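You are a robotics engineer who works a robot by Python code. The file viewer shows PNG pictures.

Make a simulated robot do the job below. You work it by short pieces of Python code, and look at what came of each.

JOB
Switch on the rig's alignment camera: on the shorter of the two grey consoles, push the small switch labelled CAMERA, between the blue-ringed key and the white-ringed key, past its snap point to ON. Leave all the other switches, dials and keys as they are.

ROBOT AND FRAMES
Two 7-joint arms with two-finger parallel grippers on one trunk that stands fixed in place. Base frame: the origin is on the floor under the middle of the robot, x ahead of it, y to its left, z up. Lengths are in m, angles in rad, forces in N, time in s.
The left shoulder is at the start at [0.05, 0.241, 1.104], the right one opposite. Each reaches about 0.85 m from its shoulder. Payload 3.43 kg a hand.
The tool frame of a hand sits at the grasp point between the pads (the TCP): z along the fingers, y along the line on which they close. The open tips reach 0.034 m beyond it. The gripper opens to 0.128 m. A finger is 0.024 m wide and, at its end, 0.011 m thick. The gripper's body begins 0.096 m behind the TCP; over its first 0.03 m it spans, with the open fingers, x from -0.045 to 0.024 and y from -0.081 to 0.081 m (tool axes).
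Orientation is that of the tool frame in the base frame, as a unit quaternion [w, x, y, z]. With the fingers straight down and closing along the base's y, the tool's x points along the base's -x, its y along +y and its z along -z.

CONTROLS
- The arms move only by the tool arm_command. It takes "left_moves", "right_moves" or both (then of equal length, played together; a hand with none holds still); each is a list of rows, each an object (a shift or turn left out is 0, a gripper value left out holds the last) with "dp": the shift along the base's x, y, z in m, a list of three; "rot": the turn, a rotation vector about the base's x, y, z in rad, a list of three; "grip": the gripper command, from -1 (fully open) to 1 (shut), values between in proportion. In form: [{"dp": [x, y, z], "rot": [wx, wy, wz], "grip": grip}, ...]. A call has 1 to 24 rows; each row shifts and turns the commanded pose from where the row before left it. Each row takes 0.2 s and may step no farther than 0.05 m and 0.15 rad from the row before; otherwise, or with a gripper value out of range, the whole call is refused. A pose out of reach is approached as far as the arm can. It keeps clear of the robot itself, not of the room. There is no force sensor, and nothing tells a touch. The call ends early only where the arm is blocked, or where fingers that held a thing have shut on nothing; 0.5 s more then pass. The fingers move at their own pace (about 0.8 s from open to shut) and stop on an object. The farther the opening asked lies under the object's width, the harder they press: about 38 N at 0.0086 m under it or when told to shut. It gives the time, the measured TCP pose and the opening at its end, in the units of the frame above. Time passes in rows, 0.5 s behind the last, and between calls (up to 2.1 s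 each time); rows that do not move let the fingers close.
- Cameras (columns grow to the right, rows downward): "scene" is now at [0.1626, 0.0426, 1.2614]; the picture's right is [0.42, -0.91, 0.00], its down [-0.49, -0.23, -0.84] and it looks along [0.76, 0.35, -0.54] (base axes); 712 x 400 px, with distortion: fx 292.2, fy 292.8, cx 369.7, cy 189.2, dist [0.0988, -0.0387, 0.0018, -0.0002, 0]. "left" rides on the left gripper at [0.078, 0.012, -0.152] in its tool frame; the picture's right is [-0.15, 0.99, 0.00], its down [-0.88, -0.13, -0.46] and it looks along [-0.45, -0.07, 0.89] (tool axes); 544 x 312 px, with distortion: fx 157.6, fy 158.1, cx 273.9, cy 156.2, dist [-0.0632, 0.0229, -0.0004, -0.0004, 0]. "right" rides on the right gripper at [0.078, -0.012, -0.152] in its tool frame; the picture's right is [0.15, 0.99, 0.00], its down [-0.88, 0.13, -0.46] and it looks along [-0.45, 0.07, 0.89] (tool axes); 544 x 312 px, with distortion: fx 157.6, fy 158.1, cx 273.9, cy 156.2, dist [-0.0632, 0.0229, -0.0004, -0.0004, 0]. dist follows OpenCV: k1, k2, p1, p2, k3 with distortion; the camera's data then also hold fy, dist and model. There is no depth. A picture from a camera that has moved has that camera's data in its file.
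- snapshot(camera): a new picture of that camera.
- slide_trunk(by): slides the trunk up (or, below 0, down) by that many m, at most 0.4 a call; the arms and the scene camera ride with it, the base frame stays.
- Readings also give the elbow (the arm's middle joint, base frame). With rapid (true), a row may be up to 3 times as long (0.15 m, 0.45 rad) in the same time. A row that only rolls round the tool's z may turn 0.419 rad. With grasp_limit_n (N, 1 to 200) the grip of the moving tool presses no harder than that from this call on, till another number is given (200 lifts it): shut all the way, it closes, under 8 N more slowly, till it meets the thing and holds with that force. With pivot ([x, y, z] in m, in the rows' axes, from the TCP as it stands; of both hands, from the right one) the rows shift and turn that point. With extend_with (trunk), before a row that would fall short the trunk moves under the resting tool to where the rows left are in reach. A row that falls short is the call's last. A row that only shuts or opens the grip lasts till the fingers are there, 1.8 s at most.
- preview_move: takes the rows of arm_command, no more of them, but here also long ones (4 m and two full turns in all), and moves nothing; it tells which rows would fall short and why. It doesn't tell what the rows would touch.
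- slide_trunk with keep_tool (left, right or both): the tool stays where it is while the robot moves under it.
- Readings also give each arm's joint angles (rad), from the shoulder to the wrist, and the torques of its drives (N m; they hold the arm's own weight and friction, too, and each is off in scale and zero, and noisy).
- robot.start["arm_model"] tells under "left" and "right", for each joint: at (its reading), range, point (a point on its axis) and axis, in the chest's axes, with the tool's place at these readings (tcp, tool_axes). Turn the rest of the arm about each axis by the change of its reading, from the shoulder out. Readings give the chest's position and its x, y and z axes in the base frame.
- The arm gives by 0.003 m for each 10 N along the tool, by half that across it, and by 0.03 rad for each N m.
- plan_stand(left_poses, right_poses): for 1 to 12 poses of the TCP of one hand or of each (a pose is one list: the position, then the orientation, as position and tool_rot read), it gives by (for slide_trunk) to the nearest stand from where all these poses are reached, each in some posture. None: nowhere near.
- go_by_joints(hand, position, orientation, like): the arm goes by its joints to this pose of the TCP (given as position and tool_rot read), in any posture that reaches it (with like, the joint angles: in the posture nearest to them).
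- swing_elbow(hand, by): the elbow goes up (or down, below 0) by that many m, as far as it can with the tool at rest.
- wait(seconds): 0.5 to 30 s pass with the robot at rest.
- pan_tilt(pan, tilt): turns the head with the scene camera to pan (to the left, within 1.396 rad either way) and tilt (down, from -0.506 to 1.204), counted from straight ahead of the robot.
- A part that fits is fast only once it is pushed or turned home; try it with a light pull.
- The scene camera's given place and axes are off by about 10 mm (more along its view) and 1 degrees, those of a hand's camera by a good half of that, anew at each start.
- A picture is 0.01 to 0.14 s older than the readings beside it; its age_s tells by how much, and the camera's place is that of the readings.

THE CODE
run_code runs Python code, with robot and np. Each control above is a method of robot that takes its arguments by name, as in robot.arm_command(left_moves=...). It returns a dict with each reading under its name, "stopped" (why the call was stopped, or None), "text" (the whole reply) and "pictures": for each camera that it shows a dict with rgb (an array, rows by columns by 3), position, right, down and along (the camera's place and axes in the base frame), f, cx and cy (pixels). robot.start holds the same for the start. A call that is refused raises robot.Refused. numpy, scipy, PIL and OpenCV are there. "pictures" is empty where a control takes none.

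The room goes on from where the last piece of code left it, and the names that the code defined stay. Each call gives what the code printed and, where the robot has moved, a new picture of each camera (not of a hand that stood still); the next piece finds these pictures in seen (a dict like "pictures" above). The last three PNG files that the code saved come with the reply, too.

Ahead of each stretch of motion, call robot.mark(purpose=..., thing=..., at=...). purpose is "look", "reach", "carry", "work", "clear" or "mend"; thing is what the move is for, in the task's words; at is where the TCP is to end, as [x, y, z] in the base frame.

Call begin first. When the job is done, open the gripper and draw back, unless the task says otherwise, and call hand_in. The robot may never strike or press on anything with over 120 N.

Request:
begin()

```text
The code runs in /workdir/runs/start0.
time_s: 0.0
left_position: [0.3728, 0.3578, 1.0218]
left_tool_rot: [0.0, -0.001, 1.0, 0.0]
left_opening: 0.128
left_joint angles: [-0.243, 2.124, 0.447, 1.944, 2.126, -1.513, 0.552]
left_joint torques: [9.95, 8.64, 5.1, -3.29, -0.06, 0.0, -0.08]
left_elbow: [0.1059, 0.5007, 1.2646]
right_position: [0.4397, 0.019, 0.9565]
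right_tool_rot: [0.0, 0.0, 1.0, 0.0]
right_opening: 0.1278
right_joint angles: [1.7, 0.143, -1.45, 1.48, -1.456, 1.719, -1.787]
right_joint torques: [14.1, 0.67, 6.41, -0.51, 0.1, 0.04, 0.07]
right_elbow: [0.3553, -0.2633, 1.1453]
trunk travel left (down, up): [-0.275, 0.126]
chest position: [-0.0, -0.0003, 1.1038]
chest axes: [[1.0, 0.0, 0.0], [0.0, 1.0, 0.0], [0.0, 0.0, 1.0]]
head pan, tilt: [0.431, 0.572]
at 0 s; pictures: scene, right, left
```

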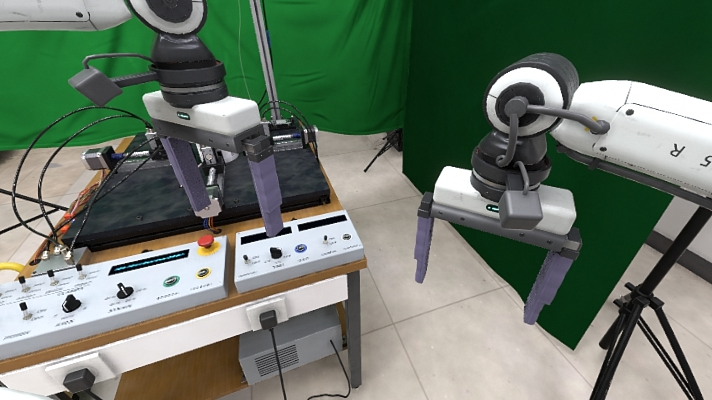

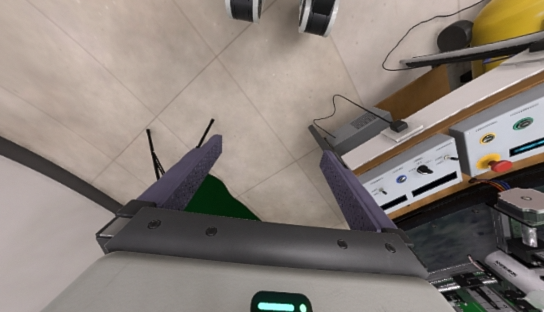

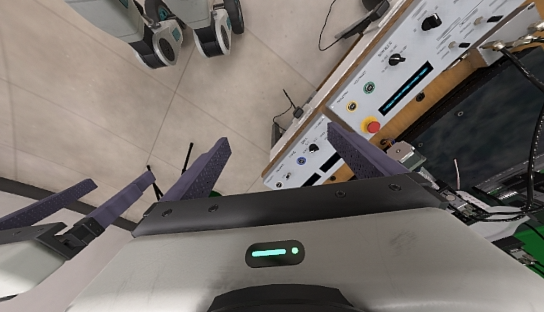

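```python
from PIL import Image
import cv2
s=robot.start
print(s.keys())
for k,p in s['pictures'].items():
    print(k,{a:(b if a!='rgb' else b.shape) for a,b in p.items()})
print(s['arm_model'])
def crop(p,box,sc,name):
    im=Image.fromarray(p['rgb']).crop(box); im=im.resize((im.width*sc,im.height*sc),Image.LANCZOS); im.save(name)
crop(s['pictures']['scene'],(220,190,380,310),7,'a.png')
crop(s['pictures']['right'],(350,120,490,230),7,'b.png')
crop(s['pictures']['left'],(250,100,390,210),7,'c.png')
```

```text
dict_keys(['stopped', 'text', 'time_s', 'left_position', 'left_tool_rot', 'left_opening', 'left_joint angles', 'left_joint torques', 'left_elbow', 'right_position', 'right_tool_rot', 'right_opening', 'right_joint angles', 'right_joint torques', 'right_elbow', 'trunk travel left (down, up)', 'chest position', 'chest axes', 'head pan, tilt', 'pictures', 'arm_model'])
scene {'position': array([0.1626, 0.0426, 1.2614]), 'right': array([ 0.4183, -0.9083,  0.    ]), 'down': array([-0.4921, -0.2266, -0.8405]), 'along': array([ 0.7635,  0.3516, -0.5417]), 'f': 292.2, 'cx': 369.7, 'cy': 189.2, 'fy': 292.8, 'dist': array([ 0.0988, -0.0387,  0.0018, -0.0002,  0.    ]), 'model': 'radial', 'age_s': 0.016, 'rgb': (400, 712, 3)}
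right {'position': array([0.3621, 0.008 , 1.1085]), 'right': array([-1.450e-01,  9.894e-01,  8.000e-04]), 'down': array([0.8811, 0.1288, 0.4552]), 'along': array([ 0.4502,  0.0668, -0.8904]), 'f': 157.6, 'cx': 273.9, 'cy': 156.2, 'fy': 158.1, 'dist': array([-0.0632,  0.0229, -0.0004, -0.0004,  0.    ]), 'model': 'radial', 'age_s': 0.045, 'rgb': (312, 544, 3)}
left {'position': array([0.2944, 0.3673, 1.1737]), 'right': array([ 0.1448,  0.9895, -0.0017]), 'down': array([ 0.8809, -0.1281,  0.4557]), 'along': array([ 0.4507, -0.0674, -0.8902]), 'f': 157.6, 'cx': 273.9, 'cy': 156.2, 'fy': 158.1, 'dist': array([-0.0632,  0.0229, -0.0004, -0.0004,  0.    ]), 'model': 'radial', 'age_s': 0.019, 'rgb': (312, 544, 3)}
{'left': {'at': [-0.24312, 2.12476, 0.44663, 1.94465, 2.12581, -1.51337, 0.55187], 'range': [[-1.15192, 2.96706], [-0.40143, 2.56563], [-2.56563, 2.56563], [0.03491, 2.51327], [-2.86234, 2.86234], [-2.00713, 2.00713], [-3.00197, 3.00197]], 'point': [[0.05, 0.1768, 0.0], [0.05, 0.2412, 0.0], [0.0618, 0.3202, 0.0475], [0.1085, 0.5002, 0.1611], [0.1996, 0.4643, 0.1662], [0.3732, 0.3578, 0.1546], [0.3733, 0.3578, 0.0996]], 'axis': [[0.0, -1.0, 0.0], [0.9706, 0.0, -0.2407], [-0.1266, -0.8504, -0.5106], [0.2346, 0.4745, -0.8484], [-0.851, 0.5221, 0.0566], [-0.5229, -0.8524, -0.0002], [-0.0008, 0.0003, 1.0]], 'slides': [False, False, False, False, False, False, False], 'tcp': [0.3734, 0.3577, -0.0814], 'tool_axes': [[-1.0, -0.0017, -0.0008], [-0.0017, 1.0, -0.0003], [0.0008, -0.0003, -1.0]]}, 'right': {'at': [1.69978, 0.14294, -1.45089, 1.48074, -1.45491, 1.71897, -1.78757], 'range': [[-1.15192, 2.96706], [-0.40143, 2.56563], [-2.56563, 2.56563], [0.03491, 2.51327], [-2.86234, 2.86234], [-2.00713, 2.00713], [-3.00197, 3.00197]], 'point': [[0.05, -0.1767, 0.0], [0.05, -0.2411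, 0.0], [0.1413, -0.2544, 0.0118], [0.3568, -0.2657, 0.0422], [0.3965, -0.1775, 0.0587], [0.4399, 0.0195, 0.0888], [0.4399, 0.0195, 0.0338]], 'axis': [[0.0, -1.0, 0.0], [0.1286, 0.0, -0.9917], [0.9816, -0.1424, 0.1272], [-0.1445, -0.1184, 0.9824], [0.2126, 0.9659, 0.1477], [-0.9766, 0.215, -0.0001], [0.0001, 0.0001, -1.0]], 'slides': [False, False, False, False, False, False, False], 'tcp': [0.4399, 0.0195, -0.1472], 'tool_axes': [[-1.0, 0.0, -0.0001], [0.0, 1.0, 0.0001], [0.0001, 0.0001, -1.0]]}}
at 0 s; pictures: a.png, b.png, c.png
```

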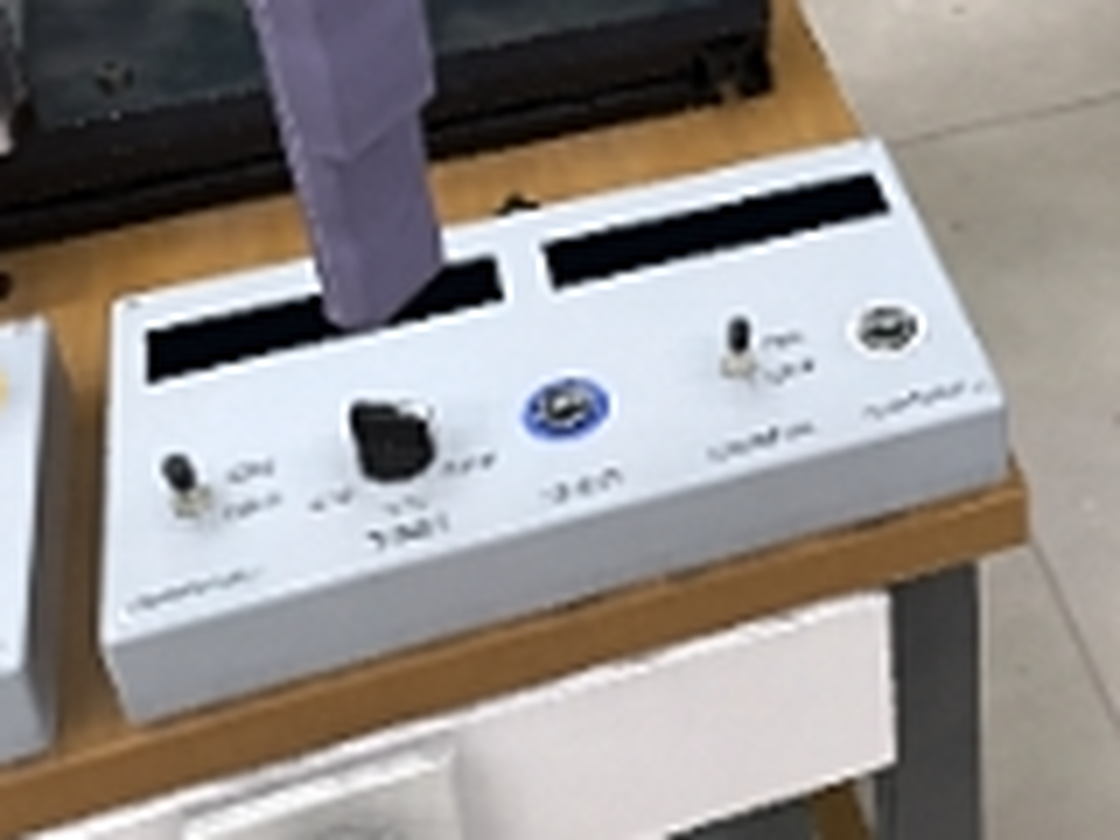

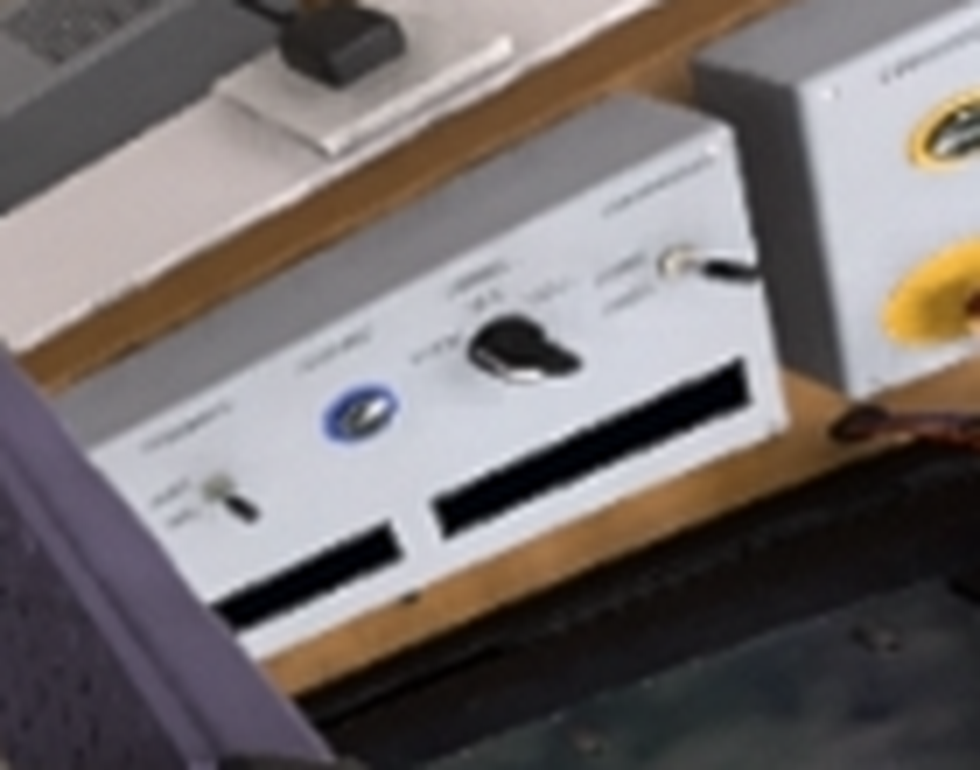

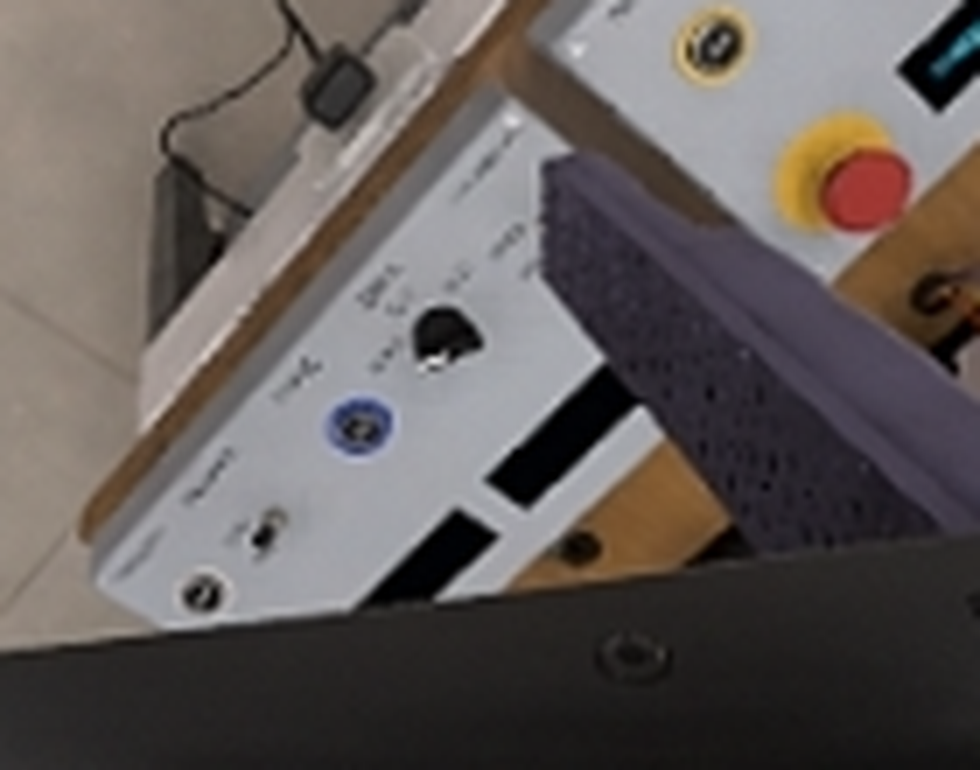

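```python
def ray(p,uv):
    K=np.array([[p['f'],0,p['cx']],[0,p['fy'],p['cy']],[0,0,1]])
    x,y=cv2.undistortPoints(np.array([[uv]],float),K,np.array(p['dist']))[0,0]
    d=p['right']*x+p['down']*y+p['along']; return np.array(p['position']),d/np.linalg.norm(d)
def proj(p,X):
    K=np.array([[p['f'],0,p['cx']],[0,p['fy'],p['cy']],[0,0,1]])
    X=np.atleast_2d(X)-p['position']; c=np.stack([X@p['right'],X@p['down'],X@p['along']],1)
    return cv2.projectPoints(c,np.zeros(3),np.zeros(3),K,np.array(p['dist']))[0][:,0]
def tri(rs):
    A=np.zeros((3,3));b=np.zeros(3)
    for o,d in rs:
        M=np.eye(3)-np.outer(d,d);A+=M;b+=M@o
    X=np.linalg.solve(A,b)
    return X,[round(float(np.linalg.norm(np.cross(X-o,d))),4) for o,d in rs]
P0=s['pictures']
off={'scene':(220,190),'right':(350,120),'left':(250,100)}
F={'blue':dict(scene=(566,408),right=(360,413),left=(360,427)),
'swb':dict(scene=(740,366),right=(217,487),left=(274,523)),
'swt':dict(scene=(740,325),right=(250,515),left=(260,541)),
'white':dict(scene=(887,328),left=(202,594)),
'FL':dict(scene=(107,640),right=(733,128),left=(505,98)),
'FR':dict(scene=(1003,405),left=(95,578)),
'BL':dict(scene=(117,298),right=(785,430)),
'd1_fr':dict(scene=(505,298),right=(433,499),left=(486,482)),
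'd1_br':dict(scene=(497,254),right=(445,541),left=(522,510)),
'd2_fl':dict(scene=(551,289),right=(391,521),left=(461,507)),
'd2_bl':dict(scene=(542,243),right=(404,556),left=(498,535)),
'd1_fl':dict(scene=(147,386),right=(744,358)),
'sw2b':dict(scene=(192,503),right=(677,262)),
'sw2t':dict(scene=(177,462),right=(750,270)),
}
X0={}
np.set_printoptions(precision=4,suppress=True)
UV0={}
for k,v in F.items():
    UV0[k]={c:(off[c][0]+(u[0]+.5)/7-.5,off[c][1]+(u[1]+.5)/7-.5) for c,u in v.items()}
    X,e=tri([ray(P0[c],u) for c,u in UV0[k].items()]);X0[k]=X;print(k,X,e)
pts=np.array([X0[k] for k in X0 if k not in('swt','sw2t','swb','sw2b')])
c=pts.mean(0);u,sv,vt=np.linalg.svd(pts-c);print(c,sv,vt)
```

```text
blue [0.5598 0.415  0.7441] [0.0136, 0.0061, 0.0181]
swb [0.605  0.3716 0.743 ] [0.0124, 0.0058, 0.0167]
swt [0.5965 0.3639 0.7712] [0.0131, 0.0065, 0.0182]
white [0.6295 0.331  0.7553] [0.0149, 0.0149]
FL [0.4193 0.4778 0.7534] [0.0126, 0.0076, 0.0189]
FR [0.6189 0.2802 0.7474] [0.0153, 0.0153]
BL [0.5503 0.601  0.7472] [0.0044, 0.0044]
d1_fr [0.5983 0.4716 0.7434] [0.0137, 0.0054, 0.0182]
d1_br [0.6175 0.489  0.7439] [0.0133, 0.0068, 0.0193]
d2_fl [0.612  0.4604 0.7416] [0.0128, 0.0064, 0.0185]
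d2_bl [0.6307 0.4781 0.7421] [0.0138, 0.006, 0.0187]
d1_fl [0.5178 0.5527 0.7511] [0.0038, 0.0038]
sw2b [0.4821 0.4973 0.7515] [0.0044, 0.0044]
sw2t [0.4722 0.485  0.7824] [0.0056, 0.0056]
[0.5754 0.4557 0.747 ] [0.3024 0.1721 0.0112] [[ 0.4125 -0.9109  0.0007]
 [-0.9097 -0.4119  0.0535]
 [-0.0484 -0.0227 -0.9986]]
at 0 s; pictures: none, as the robot has not moved
```

```python
crop(P0['left'],(170,100,400,210),5,'a.png')
crop(P0['scene'],(150,110,310,250),7,'b.png')
crop(P0['scene'],(400,180,590,340),6,'c.png')
```

```text
at 0 s; pictures: a.png, b.png, c.png
```

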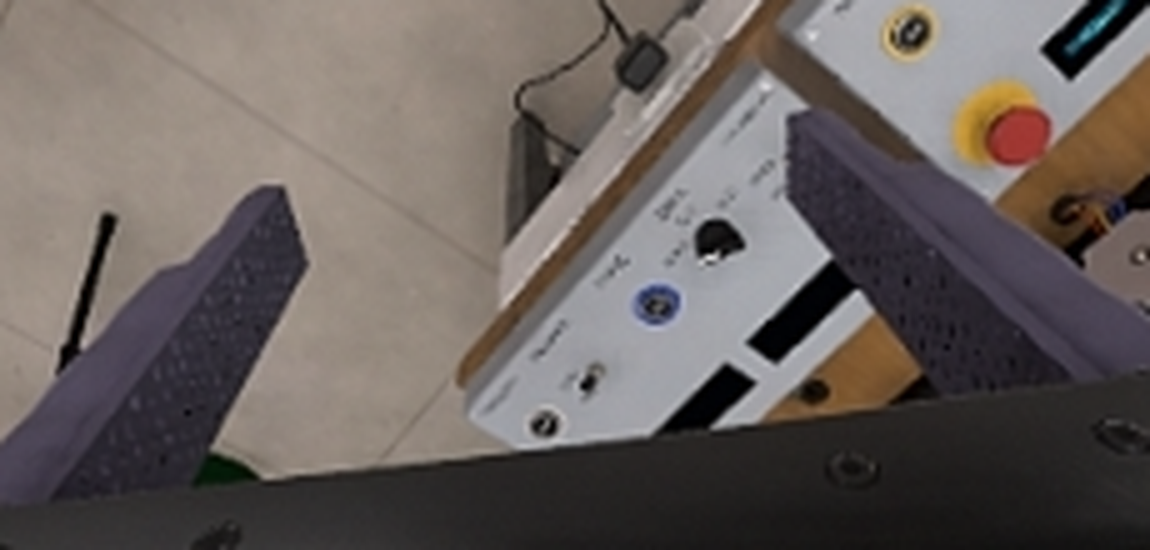

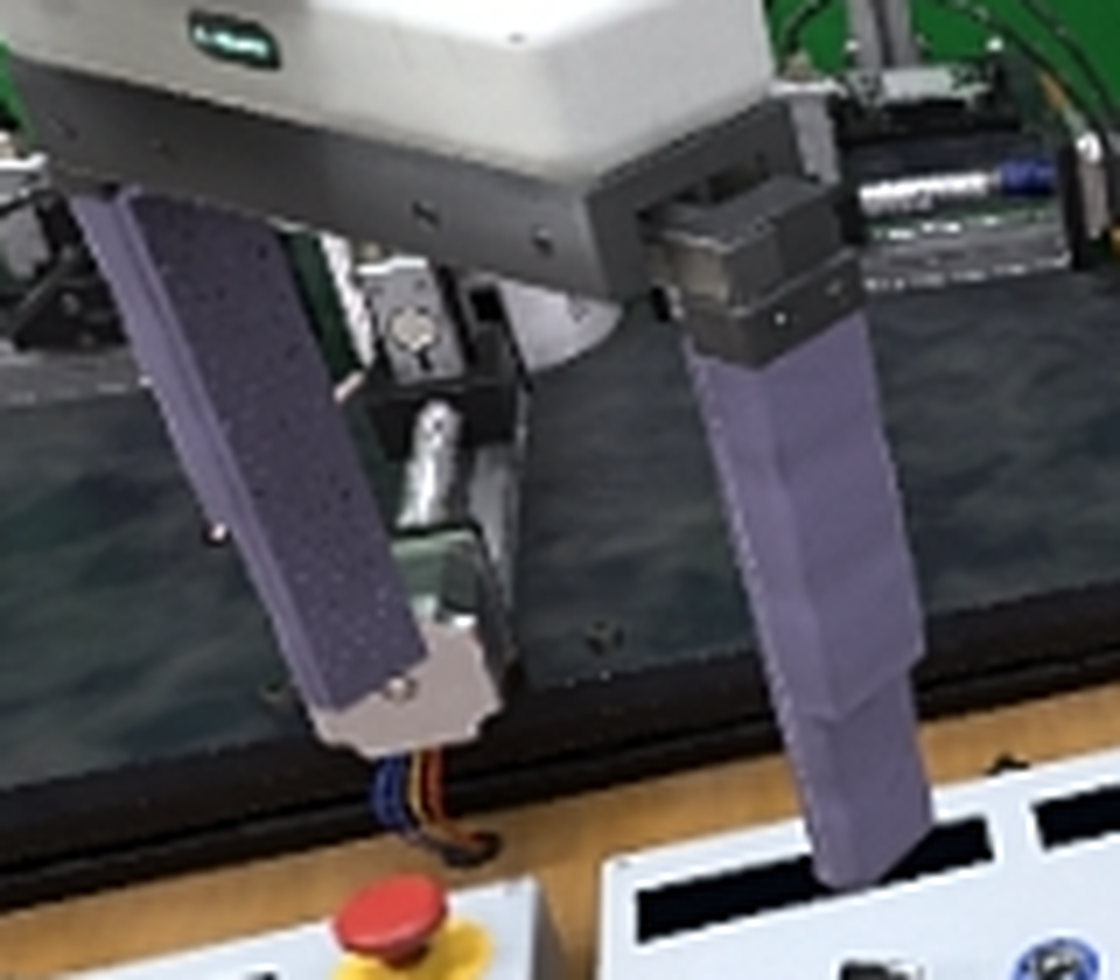

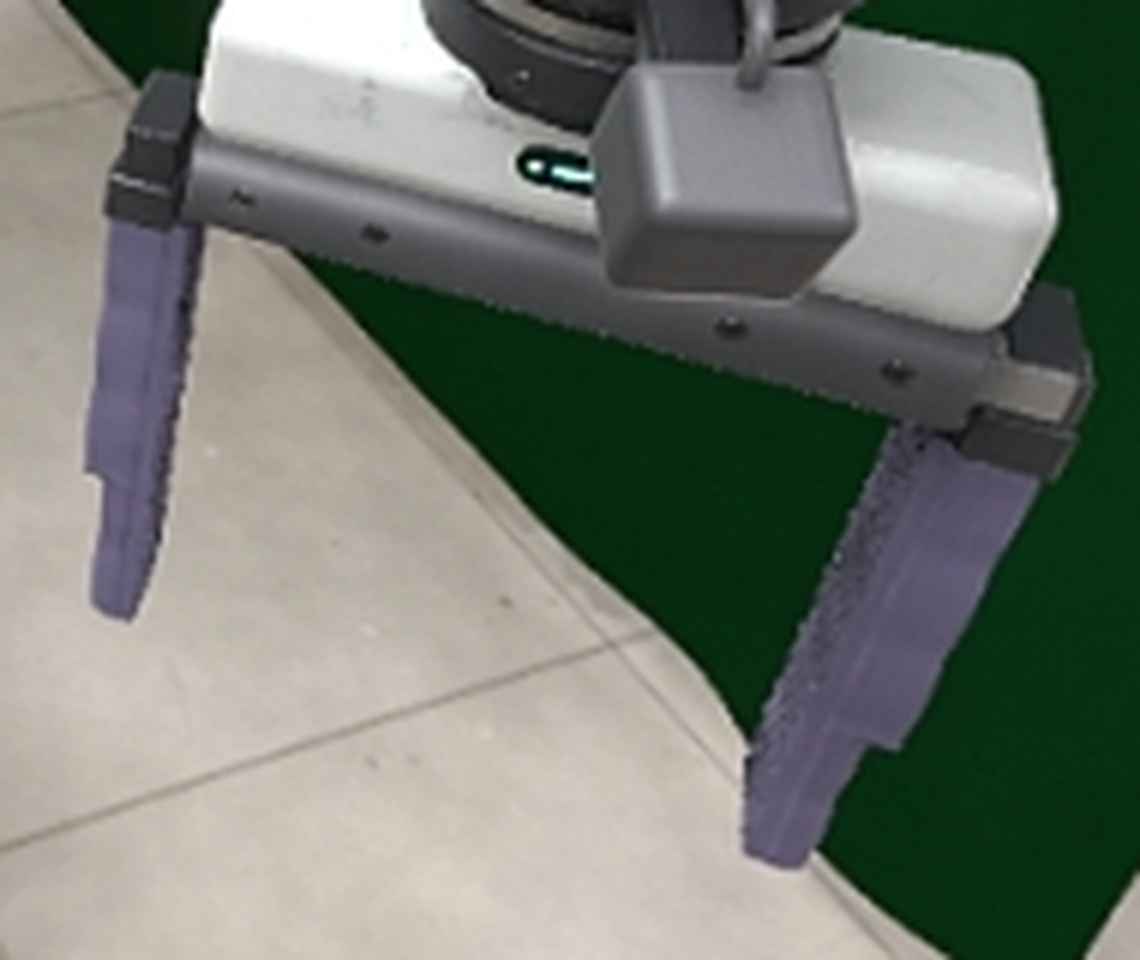

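```python
from scipy.spatial.transform import Rotation as Rot
def Rq(q): return Rot.from_quat([q[1],q[2],q[3],q[0]]).as_matrix()
def T(r,h): return np.array(r[h+'_position']),Rq(r[h+'_tool_rot'])
def un(o,sc,u): return np.array([o[0]+(u[0]+.5)/sc-.5,o[1]+(u[1]+.5)/sc-.5])
pL,RL=T(s,'left');pR,RR=T(s,'right')
G=[('left','left',(.012,-.064,.034),un((170,100),5,(283,185))),
('left','left',(-.012,-.064,.034),un((170,100),5,(309,263))),
('left','left',(.012,.064,.034),un((170,100),5,(787,114))),
('left','left',(-.012,.064,.034),un((170,100),5,(787,197))),
('scene','left',(.012,.064,.034),un((150,110),7,(335,711))),
('scene','left',(-.012,.064,.034),un((150,110),7,(428,657))),
('scene','left',(.012,-.064,.034),un((150,110),7,(817,880))),
('scene','right',(.012,.064,.034),un((400,180),6,(133,622))),
('scene','right',(.012,-.064,.034),un((400,180),6,(745,855))),
]
for c,h,t,u in G:
    p,R=T(s,h);print(c,h,t,u,proj(P0[c],p+R@np.array(t))[0])
for t in [(.012,-.064,.034),(-.012,-.064,.034),(.012,.064,.034),(-.012,.064,.034)]:
    print(t,proj(P0['right'],pR+RR@np.array(t)),proj(P0['left'],pR+RR@np.array(t)))
crop(P0['right'],(170,100,400,210),5,'a.png')
crop(P0['left'],(0,150,200,260),6,'b.png')
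```

```text
left left (0.012, -0.064, 0.034) [226.2 136.6] [224.8105 143.1067]
left left (-0.012, -0.064, 0.034) [231.4 152.2] [229.8741 159.5053]
left left (0.012, 0.064, 0.034) [327.  122.4] [325.909 128.95 ]
left left (-0.012, 0.064, 0.034) [327. 139.] [325.9269 146.7523]
scene left (0.012, 0.064, 0.034) [197.4286 211.1429] [187.3599 221.9263]
scene left (-0.012, 0.064, 0.034) [210.7143 203.4286] [202.1843 212.5506]
scene left (0.012, -0.064, 0.034) [266.2857 235.2857] [258.4576 247.2164]
scene right (0.012, 0.064, 0.034) [421.75 283.25] [424.7625 297.3101]
scene right (0.012, -0.064, 0.034) [523.75   322.0833] [533.0811 339.282 ]
(0.012, -0.064, 0.034) [[223.2108 128.6061]] [[ 85.5717 183.2229]]
(-0.012, -0.064, 0.034) [[223.1542 146.4546]] [[ 93.6779 192.2256]]
(0.012, 0.064, 0.034) [[324.3609 142.6959]] [[142.3981 175.9995]]
(-0.012, 0.064, 0.034) [[319.2665 159.131 ]] [[148.4461 185.6495]]
at 0 s; pictures: a.png, b.png
```

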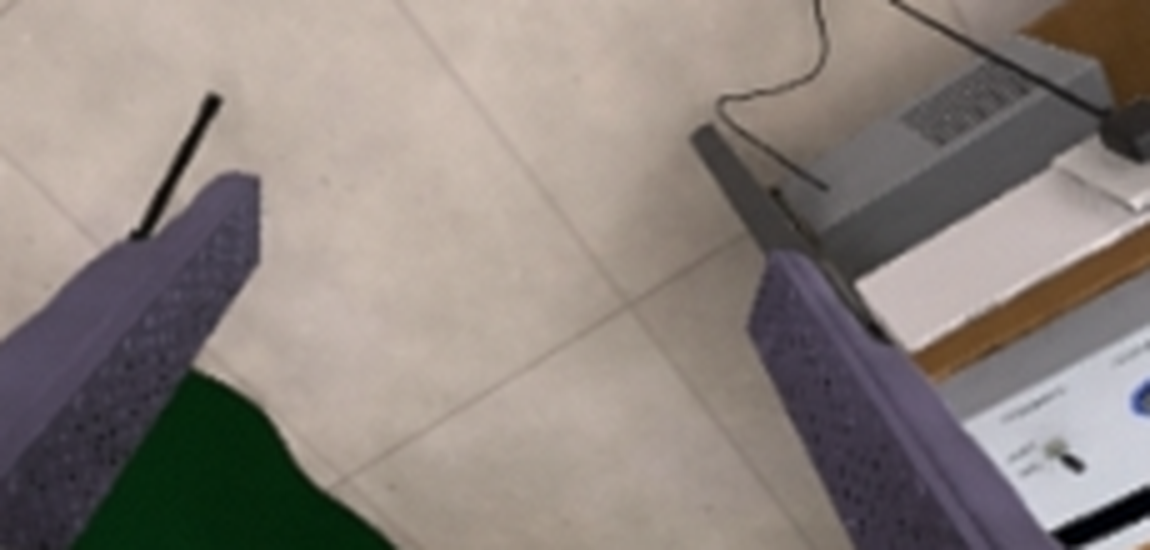

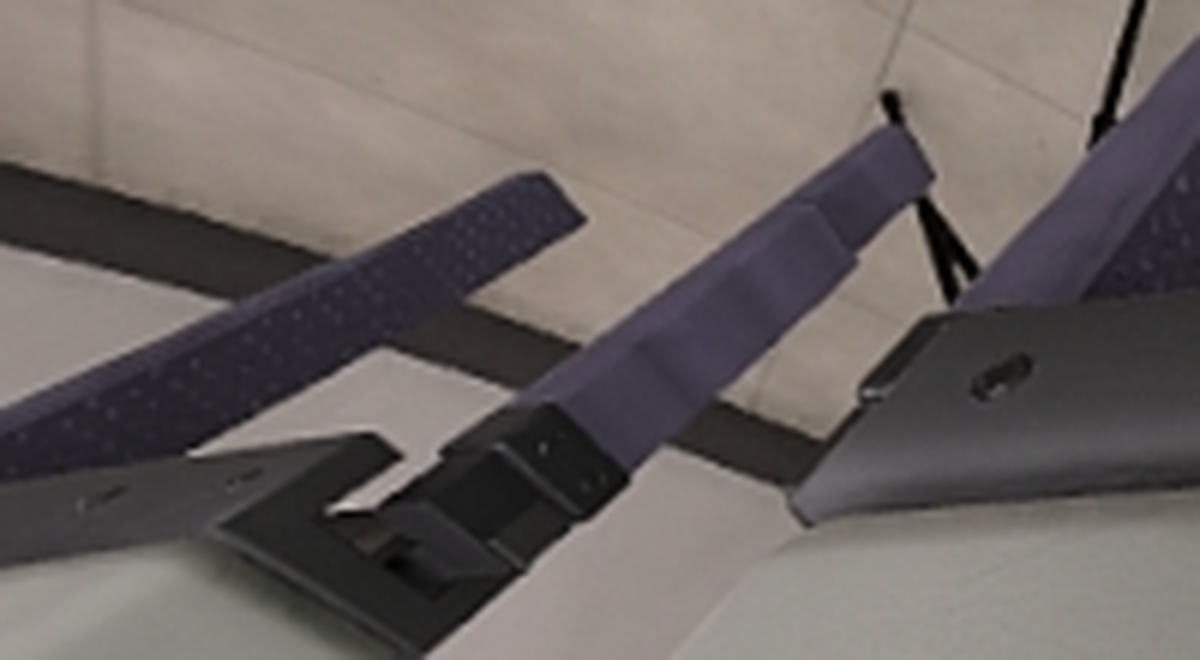

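```python
from scipy.optimize import least_squares
G+= [('right','right',(.012,-.064,.034),un((170,100),5,(260,176))),
('right','right',(-.012,-.064,.034),un((170,100),5,(260,263))),
('right','right',(.012,.064,.034),un((170,100),5,(772,250))),
('right','right',(-.012,.064,.034),un((170,100),5,(747,327))),
('left','right',(.012,-.064,.034),un((0,150),6,(545,171))),
('left','right',(-.012,-.064,.034),un((0,150),6,(588,219))),
]
def corr(p,e):
    B=np.stack([p['right'],p['down'],p['along']],1)
    u_,_,v_=np.linalg.svd(B);B=u_@v_
    B2=B@Rot.from_rotvec(e[3:]).as_matrix()
    q=dict(p);q['position']=p['position']+B@e[:3];q['right'],q['down'],q['along']=B2.T
    return q
cams=['scene','left','right']
known=[(c,P0[c],T(s,h)[0]+T(s,h)[1]@np.array(t),u,1.0) for c,h,t,u in G]
obs=[(c,P0[c],k,np.array(u),.5) for k in UV0 for c,u in UV0[k].items()]
def BA(known,obs,X0):
    names=sorted({o[2] for o in obs})
    def unpack(x): return {c:x[6*i:6*i+6] for i,c in enumerate(cams)},{n:x[18+3*i:21+3*i] for i,n in enumerate(names)}
    def res(x):
        E,X=unpack(x);r=[]
        for c,p,W,u,sg in known: r+=list((proj(corr(p,E[c]),W)[0]-u)/sg)
        for c,p,k,u,sg in obs: r+=list((proj(corr(p,E[c]),X[k])[0]-u)/sg)
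        for c in cams:
            f=1 if c=='scene' else .6
            r+=list(E[c]/(f*np.array([.01,.01,.015,.0175,.0175,.0175])))
        return np.array(r)
    x0=np.concatenate([np.zeros(18)]+[X0[n] for n in names])
    o=least_squares(res,x0,x_scale=.01,loss='soft_l1',f_scale=2)
    E,X=unpack(o.x);sd=np.sqrt(np.diag(np.linalg.inv(o.jac.T@o.jac)));_,S=unpack(sd)
    return E,X,S,o.fun
E,X,S,r=BA(known,obs,X0)
print(E)
for k in X:print(k,X[k],S[k])
print(np.round(r,1))
pts=np.array([X[k] for k in X if k not in('swt','sw2t','swb','sw2b','blue','white')])
c=pts.mean(0);u,sv,vt=np.linalg.svd(pts-c);print(c,sv,vt)
print(X['FR']-X['FL'],X['BL']-X['FL'])
```

```text
{'scene': array([-0.0023,  0.007 , -0.0203, -0.0107,  0.001 , -0.0054]), 'left': array([ 0.0001,  0.0075, -0.0018, -0.0085, -0.0078, -0.0009]), 'right': array([-0.0001, -0.0075,  0.0015,  0.0023,  0.0065, -0.0094])}
BL [0.5336 0.5999 0.7402] [0.0044 0.0059 0.0061]
FL [0.4136 0.4788 0.7441] [0.0025 0.0026 0.0044]
FR [0.6256 0.2759 0.7343] [0.004  0.0017 0.0047]
blue [0.5531 0.412  0.7415] [0.0032 0.0023 0.0043]
d1_br [0.6086 0.4847 0.7437] [0.0042 0.0032 0.0052]
d1_fl [0.5019 0.5527 0.7431] [0.0039 0.0051 0.0057]
d1_fr [0.59   0.4676 0.7425] [0.0039 0.003  0.0049]
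d2_bl [0.6218 0.4737 0.7421] [0.0043 0.0031 0.0052]
d2_fl [0.6034 0.4563 0.7412] [0.004  0.0029 0.0049]
sw2b [0.4675 0.4991 0.7415] [0.0034 0.0043 0.0054]
sw2t [0.4588 0.4884 0.7713] [0.0032 0.0041 0.0049]
swb [0.5974 0.368  0.7419] [0.0034 0.0021 0.0042]
swt [0.5894 0.3606 0.77  ] [0.0031 0.0019 0.0038]
white [0.6353 0.3284 0.7432] [0.0043 0.002  0.005 ]
[ 0.3 -0.5  0.1  0.4 -0.2 -0.6 -0.2  0.8 -0.2  0.4  0.2 -0.5 -0.7  0.
  0.8  0.4 -0.2 -0.4  0.4 -0.4  0.2 -0.1 -0.2 -0.2 -0.5  0.6 -0.5 -0.3
  0.2  0.7  0.2  0.3  0.2  0.4  0.1 -0.2  0.2 -0.4 -0.1  0.3  0.  -1.
  0.2  0.3  0.2 -0.   0.1  0.3 -0.   0.  -0.   0.   0.2 -0.3 -0.  -1.
  0.3  0.4 -0.2  0.2 -0.   0.4 -0.  -0.1 -0.  -0.1 -0.5  0.1 -0.2  0.6
 -0.3 -0.2  0.  -0.   0.  -0.3  0.1  0.3 -0.1 -0.4 -0.2 -0.3 -0.1 -0.1
  0.1  0.4  0.1  0.4  0.1  0.  -0.  -0.6 -0.2 -0.7 -0.  -0.3 -0.1 -0.4
  0.1  0.9  0.3  1.  -0.2  0.7 -1.4 -0.6  0.1 -0.3  0.   1.2 -0.2 -0.8
 -0.7 -0.1 -0.  -1.3  0.2  0.2  0.6 -0.9]
[0.5623 0.4737 0.7414] [0.2742 0.1593 0.0059] [[ 0.5181 -0.8551 -0.0211]
 [-0.8553 -0.5181 -0.0039]
 [ 0.0076 -0.0201  0.9998]]
[ 0.212  -0.2029 -0.0097] [ 0.12    0.121  -0.0039]
at 0 s; pictures: none, as the robot has not moved
```

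```python
back=np.array([.709,.705,0]);back/=np.linalg.norm(back);lat=np.array([back[1],-back[0],0])
Rg=np.stack([-lat,back,[0,0,-1]],1);print(np.linalg.det(Rg))
hover=X['swb']-0.038*back;hover[2]=0.742+0.034+0.055
def rows_to(p0,R0,p1,R1,n,grip=None):
    t=np.linspace(0,1,n+1);w=np.diff(.5-.5*np.cos(np.pi*t))
    rv=Rot.from_matrix(R1@R0.T).as_rotvec()
    out=[]
    for a in w:
        d={'dp':[float(v) for v in (p1-p0)*a],'rot':[float(v) for v in rv*a]}
        if grip is not None:d['grip']=grip
        out.append(d)
    return out
rows=rows_to(pL,RL,hover,Rg,10,1)
print(hover,rows[5])
print(robot.preview_move(left_moves=rows)['text'])
```

```text
1.0
[0.5704 0.3412 0.831 ] {'dp': [0.030533816681649804, -0.002559826034030237, -0.029480221263369993], 'rot': [0.0, 0.0, -0.12209678767463138], 'grip': 1}
left hand would fall short: row 10 (row 10: joint 1, 2 at its end (1 is at the shoulder); short by 0.004 m and 0.017 rad; another posture of the arm reaches the last pose; with extend_with the robot looks for a place from which the rows are in reach)
at 0 s; pictures: scene
```

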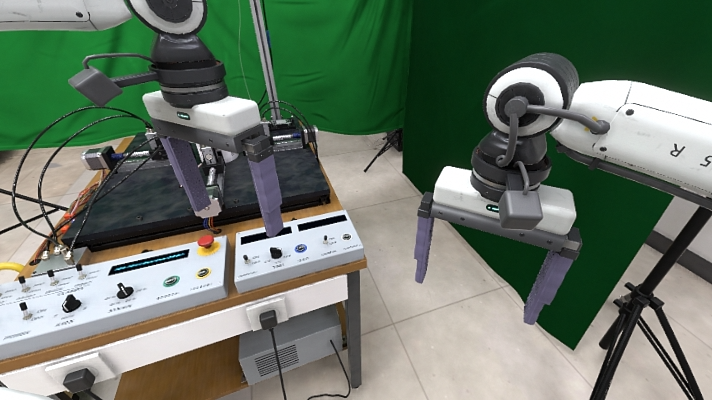

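```python
for lean in (0,10,15,20,25,30):
    Rl=Rot.from_rotvec(lat*np.radians(lean)).as_matrix()@Rg
    edge=Rl@np.array([0,.009,.034])
    def tcp(b,h): return np.array([*(X['swb']+b*back)[:2],.742+h])-edge
    A,B,C=tcp(-.03,.055),tcp(-.022,.018),tcp(.012,.018)
    rows=rows_to(pL,RL,A,Rl,10,1)+rows_to(A,Rl,B,Rl,3)+rows_to(B,Rl,C,Rl,4)
    print(lean,Rl[:,2],A,robot.preview_move(left_moves=rows)['text'])
```

```text
0 [ 0.  0. -1.] [0.5697 0.3405 0.831 ] left hand would fall short: row 10, 11, 12, 13, 15, 16 (row 10: joint 1, 2 at its end (1 is at the shoulder); short by 0.004 m and 0.017 rad; another posture of the arm reaches the last pose; with extend_with the robot looks for a place from which the rows are in reach)
10 [ 0.1231  0.1224 -0.9848] [0.5656 0.3365 0.8289] left hand would fall short: row 13, 15, 16 (row 13: joint 1, 2 at its end (1 is at the shoulder); short by 0.01 m and 0.0 rad; another posture of the arm reaches the last pose; with extend_with the robot looks for a place from which the rows are in reach)
15 [ 0.1835  0.1825 -0.9659] [0.5637 0.3345 0.8275] left hand would fall short: row 13, 15, 17 (row 13: joint 1, 2 at its end (1 is at the shoulder); short by 0.005 m and 0.0 rad; another posture of the arm reaches the last pose; with extend_with the robot looks for a place from which the rows are in reach)
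20 [ 0.2425  0.2412 -0.9397] [0.5618 0.3327 0.8259] left hand would fall short: row 14, 15, 17 (row 14: joint 1, 2 at its end (1 is at the shoulder); short by 0.006 m and 0.0 rad; another posture of the arm reaches the last pose; with extend_with the robot looks for a place from which the rows are in reach)
25 [ 0.2997  0.298  -0.9063] [0.5601 0.331  0.824 ] left hand would fall short: row 13, 15 (row 13: joint 1, 2 at its end (1 is at the shoulder); short by 0.007 m and 0.0 rad; another posture of the arm reaches the last pose; with extend_with the robot looks for a place from which the rows are in reach)
30 [ 0.3546  0.3526 -0.866 ] [0.5585 0.3294 0.8219] left hand would fall short: row 12, 13, 17 (row 12: joint 1, 2 at its end (1 is at the shoulder); short by 0.007 m and 0.0 rad; another posture of the arm reaches the last pose; with extend_with the robot looks for a place from which the rows are in reach)
at 0 s; pictures: scene
```

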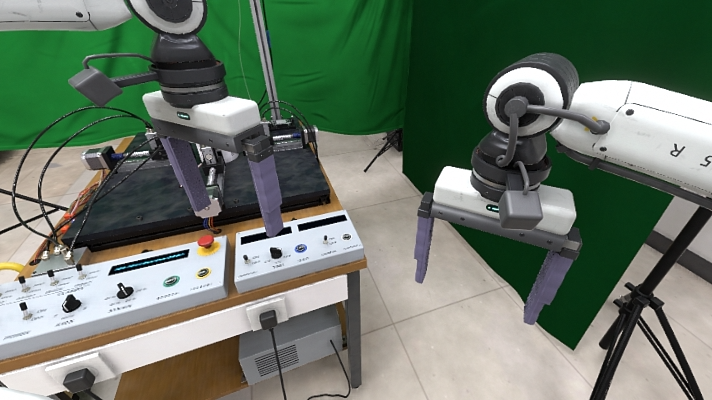

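```python
M=s['arm_model']['left']
def fk(q):
    R=np.eye(3);t=np.zeros(3);pts=[]
    for i in range(7):
        a=np.array(M['axis'][i]);a=a/np.linalg.norm(a);p=np.array(M['point'][i]);pts.append(R@p+t)
        Ri=Rot.from_rotvec(a*(q[i]-M['at'][i])).as_matrix()
        t=R@(p-Ri@p)+t;R=R@Ri
    return R@np.array(M['tcp'])+t,R@np.array(M['tool_axes']).T,np.array(pts)
lo,hi=np.array(M['range']).T
def ik(p,R,q0,cz,w=.003):
    def f(q):
        a,b,_=fk(q);return np.concatenate([a+[0,0,cz]-p,.3*Rot.from_matrix(b@R.T).as_rotvec(),w*(q-q0)])
    o=least_squares(f,np.clip(q0,lo+1e-3,hi-1e-3),bounds=(lo,hi));return o.x,np.linalg.norm(o.fun[:6])
q0=np.array(M['at'])
for lean in (0,15):
  Rl=Rot.from_rotvec(lat*np.radians(lean)).as_matrix()@Rg
  edge=Rl@np.array([0,.009,.034])
  A,B,C=tcp(-.03,.055),tcp(-.022,.018),tcp(.016,.018)
  for dz in (.08,.12,.16,.19):
    up=np.array([0,0,dz])
    rows=rows_to(pL,RL,A+up,Rl,10,1)+rows_to(A,Rl,B,Rl,3)+rows_to(B,Rl,C,Rl,4)
    q,e=ik(C,Rl,q0,1.1038-dz)
    print(lean,dz,q,round(e,4),fk(q)[2][3],robot.preview_move(left_moves=rows)['text'])
```

```text
0 0.08 [-1.1519  2.5656  0.6432  1.0075  2.2668 -1.217  -0.645 ] 0.0123 [0.2999 0.3999 0.0938] left hand would fall short: row 15, 16, 17 (row 15: joint 1, 2 at its end (1 is at the shoulder); short by 0.004 m and 0.0 rad; another posture of the arm reaches the last pose; with extend_with the robot looks for a place from which the rows are in reach)
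0 0.12 [-1.1519  2.5656  0.7621  0.9264  2.201  -1.3579 -0.6491] 0.0052 [0.3002 0.3984 0.0956] left hand would fall short: row 17 (row 17: joint 1, 2 at its end (1 is at the shoulder); short by 0.008 m and 0.0 rad; another posture of the arm reaches the last pose; with extend_with the robot looks for a place from which the rows are in reach)
0 0.16 [-1.1519  2.5656  0.8987  0.8524  2.1155 -1.4936 -0.6518] 0.002 [0.3003 0.3968 0.0979] left hand would fall short: row 17 (row 17: joint 1, 2 at its end (1 is at the shoulder); short by 0.004 m and 0.0 rad; another posture of the arm reaches the last pose; with extend_with the robot looks for a place from which the rows are in reach)
0 0.19 [-1.1519  2.5656  1.0135  0.8042  2.0378 -1.5905 -0.6529] 0.0022 [0.3002 0.3957 0.0999] left hand would fall short: row 17 (row 17: joint 1, 2 at its end (1 is at the shoulder); short by 0.005 m and 0.0 rad; another posture of the arm reaches the last pose; with extend_with the robot looks for a place from which the rows are in reach)
15 0.08 [-1.0662  2.5493  0.6168  1.3009  1.9283 -1.0308 -0.3012] 0.0001 [0.2886 0.4046 0.1132] every row is in reach
15 0.12 [-0.9955  2.5455  0.6319  1.2941  1.9603 -1.1083 -0.3358] 0.0001 [0.2795 0.4054 0.1297] every row is in reach
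15 0.16 [-0.9333  2.5499  0.649   1.2684  1.9943 -1.1884 -0.3748] 0.0001 [0.2716 0.404  0.1444] every row is in reach
15 0.19 [-0.8943  2.5572  0.6667  1.2365  2.017  -1.2519 -0.4058] 0.0001 [0.2667 0.4018 0.1539] every row is in reach
at 0 s; pictures: scene
```

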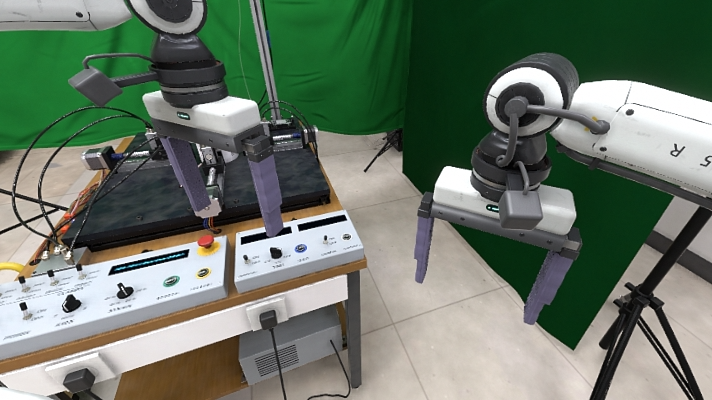

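```python
Rl=Rot.from_rotvec(lat*np.radians(15)).as_matrix()@Rg
edge=Rl@np.array([0,.009,.034])
A=tcp(-.036,.055)
robot.mark(purpose='reach',thing='CAMERA switch',at=[float(v) for v in A])
r1=robot.slide_trunk(by=-0.12);print(r1['text'])
P1={c:robot.snapshot(camera=c)['pictures'][c] for c in ('scene','left')}
p,R=T(r1,'left')
rows=rows_to(p,R,A,Rl,10,1)
pv=robot.preview_move(left_moves=rows)['text'];print(pv)
if 'every row is in reach' in pv:
    r2=robot.arm_command(left_moves=rows);print(r2['text'])
print(A)
```

```text
time_s: 2.0
left_position: [0.3737, 0.3579, 0.902]
left_tool_rot: [0.001, -0.001, 1.0, 0.0]
left_opening: 0.128
left_joint angles: [-0.244, 2.126, 0.447, 1.944, 2.126, -1.513, 0.552]
left_joint torques: [9.48, 7.98, 4.95, -2.98, -0.16, 0.1, -0.05]
left_elbow: [0.1076, 0.4976, 1.1449]
right_position: [0.4388, 0.0195, 0.8366]
right_tool_rot: [0.0, 0.0, 1.0, 0.0]
right_opening: 0.1278
right_joint angles: [1.698, 0.143, -1.449, 1.48, -1.456, 1.719, -1.787]
right_joint torques: [13.59, -0.07, 6.5, -0.34, 0.04, -0.03, 0.08]
right_elbow: [0.3551, -0.2654, 1.0264]
trunk travel left (down, up): [-0.155, 0.246]
chest position: [0.0002, 0.0014, 0.984]
chest axes: [[1.0, 0.0, 0.0], [0.0, 1.0, 0.0], [0.0, 0.0, 1.0]]
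head pan, tilt: [0.431, 0.572]
every row is in reach
time_s: 4.3
left_position: [0.5601, 0.3295, 0.8291]
left_tool_rot: [0.046, 0.38, 0.916, 0.121]
left_opening: 0.0
left_joint angles: [-0.887, 2.503, 0.716, 1.491, 1.892, -1.22, -0.176]
left_joint torques: [18.84, 3.5, 4.85, -3.16, -0.39, 0.13, -0.04]
left_elbow: [0.2606, 0.4177, 1.1344]
right_position: [0.4409, 0.0191, 0.8359]
right_tool_rot: [0.0, 0.0, 1.0, 0.0]
right_opening: 0.1278
right_joint angles: [1.698, 0.143, -1.45, 1.482, -1.456, 1.719, -1.787]
right_joint torques: [13.79, 0.29, 6.3, -0.52, 0.08, 0.04, 0.1]
right_elbow: [0.3611, -0.2626, 1.0241]
left joints allow a turn about the tool's z of: [2.793, -3.142]
trunk travel left (down, up): [-0.155, 0.246]
chest position: [0.0003, 0.0014, 0.9836]
chest axes: [[1.0, 0.0, -0.0001], [0.0, 1.0, 0.0001], [0.0001, -0.0001, 1.0]]
head pan, tilt: [0.431, 0.572]
[0.5594 0.3303 0.8275]
at 4 s; pictures: scene, right, left
```

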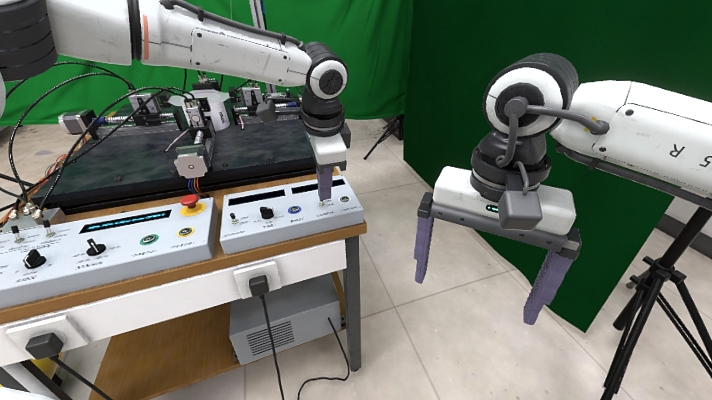

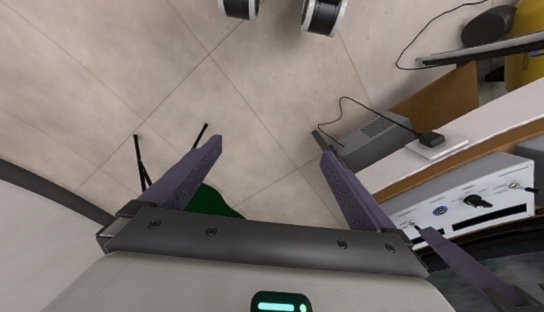

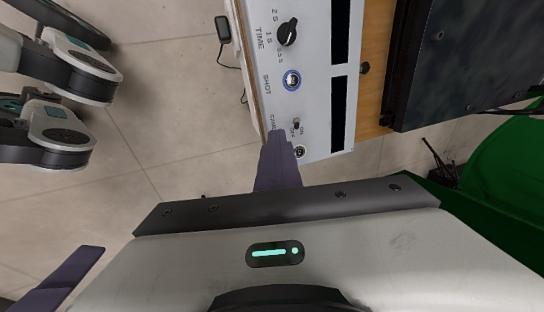

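```python
P2=dict(seen)
for c in cams:
    print(c,P2[c]['position'],{k:proj(corr(P2[c],E[c]),X[k])[0].round(1) for k in('swb','swt','blue','white')})
crop(P2['left'],(245,55,365,175),9,'a.png')
crop(P2['scene'],(215,160,375,260),7,'b.png')
crop(P2['right'],(384,160,544,260),7,'c.png')
```

```text
scene [0.1627 0.0426 1.1415] {'swb': array([321.5, 203.5]), 'swt': array([321.3, 196.1]), 'blue': array([294.1, 209.3]), 'white': array([344.4, 198.7])}
left [0.4849 0.3627 0.9775] {'swb': array([294.2, 120.8]), 'swt': array([294.1, 126.2]), 'blue': array([289.8,  79.3]), 'white': array([296.7, 151.5])}
right [0.362  0.0085 0.9886] {'swb': array([411. , 221.9]), 'swt': array([420.3, 230. ]), 'blue': array([440. , 209.9]), 'white': array([387.9, 231.8])}
at 4 s; pictures: a.png, b.png, c.png
```

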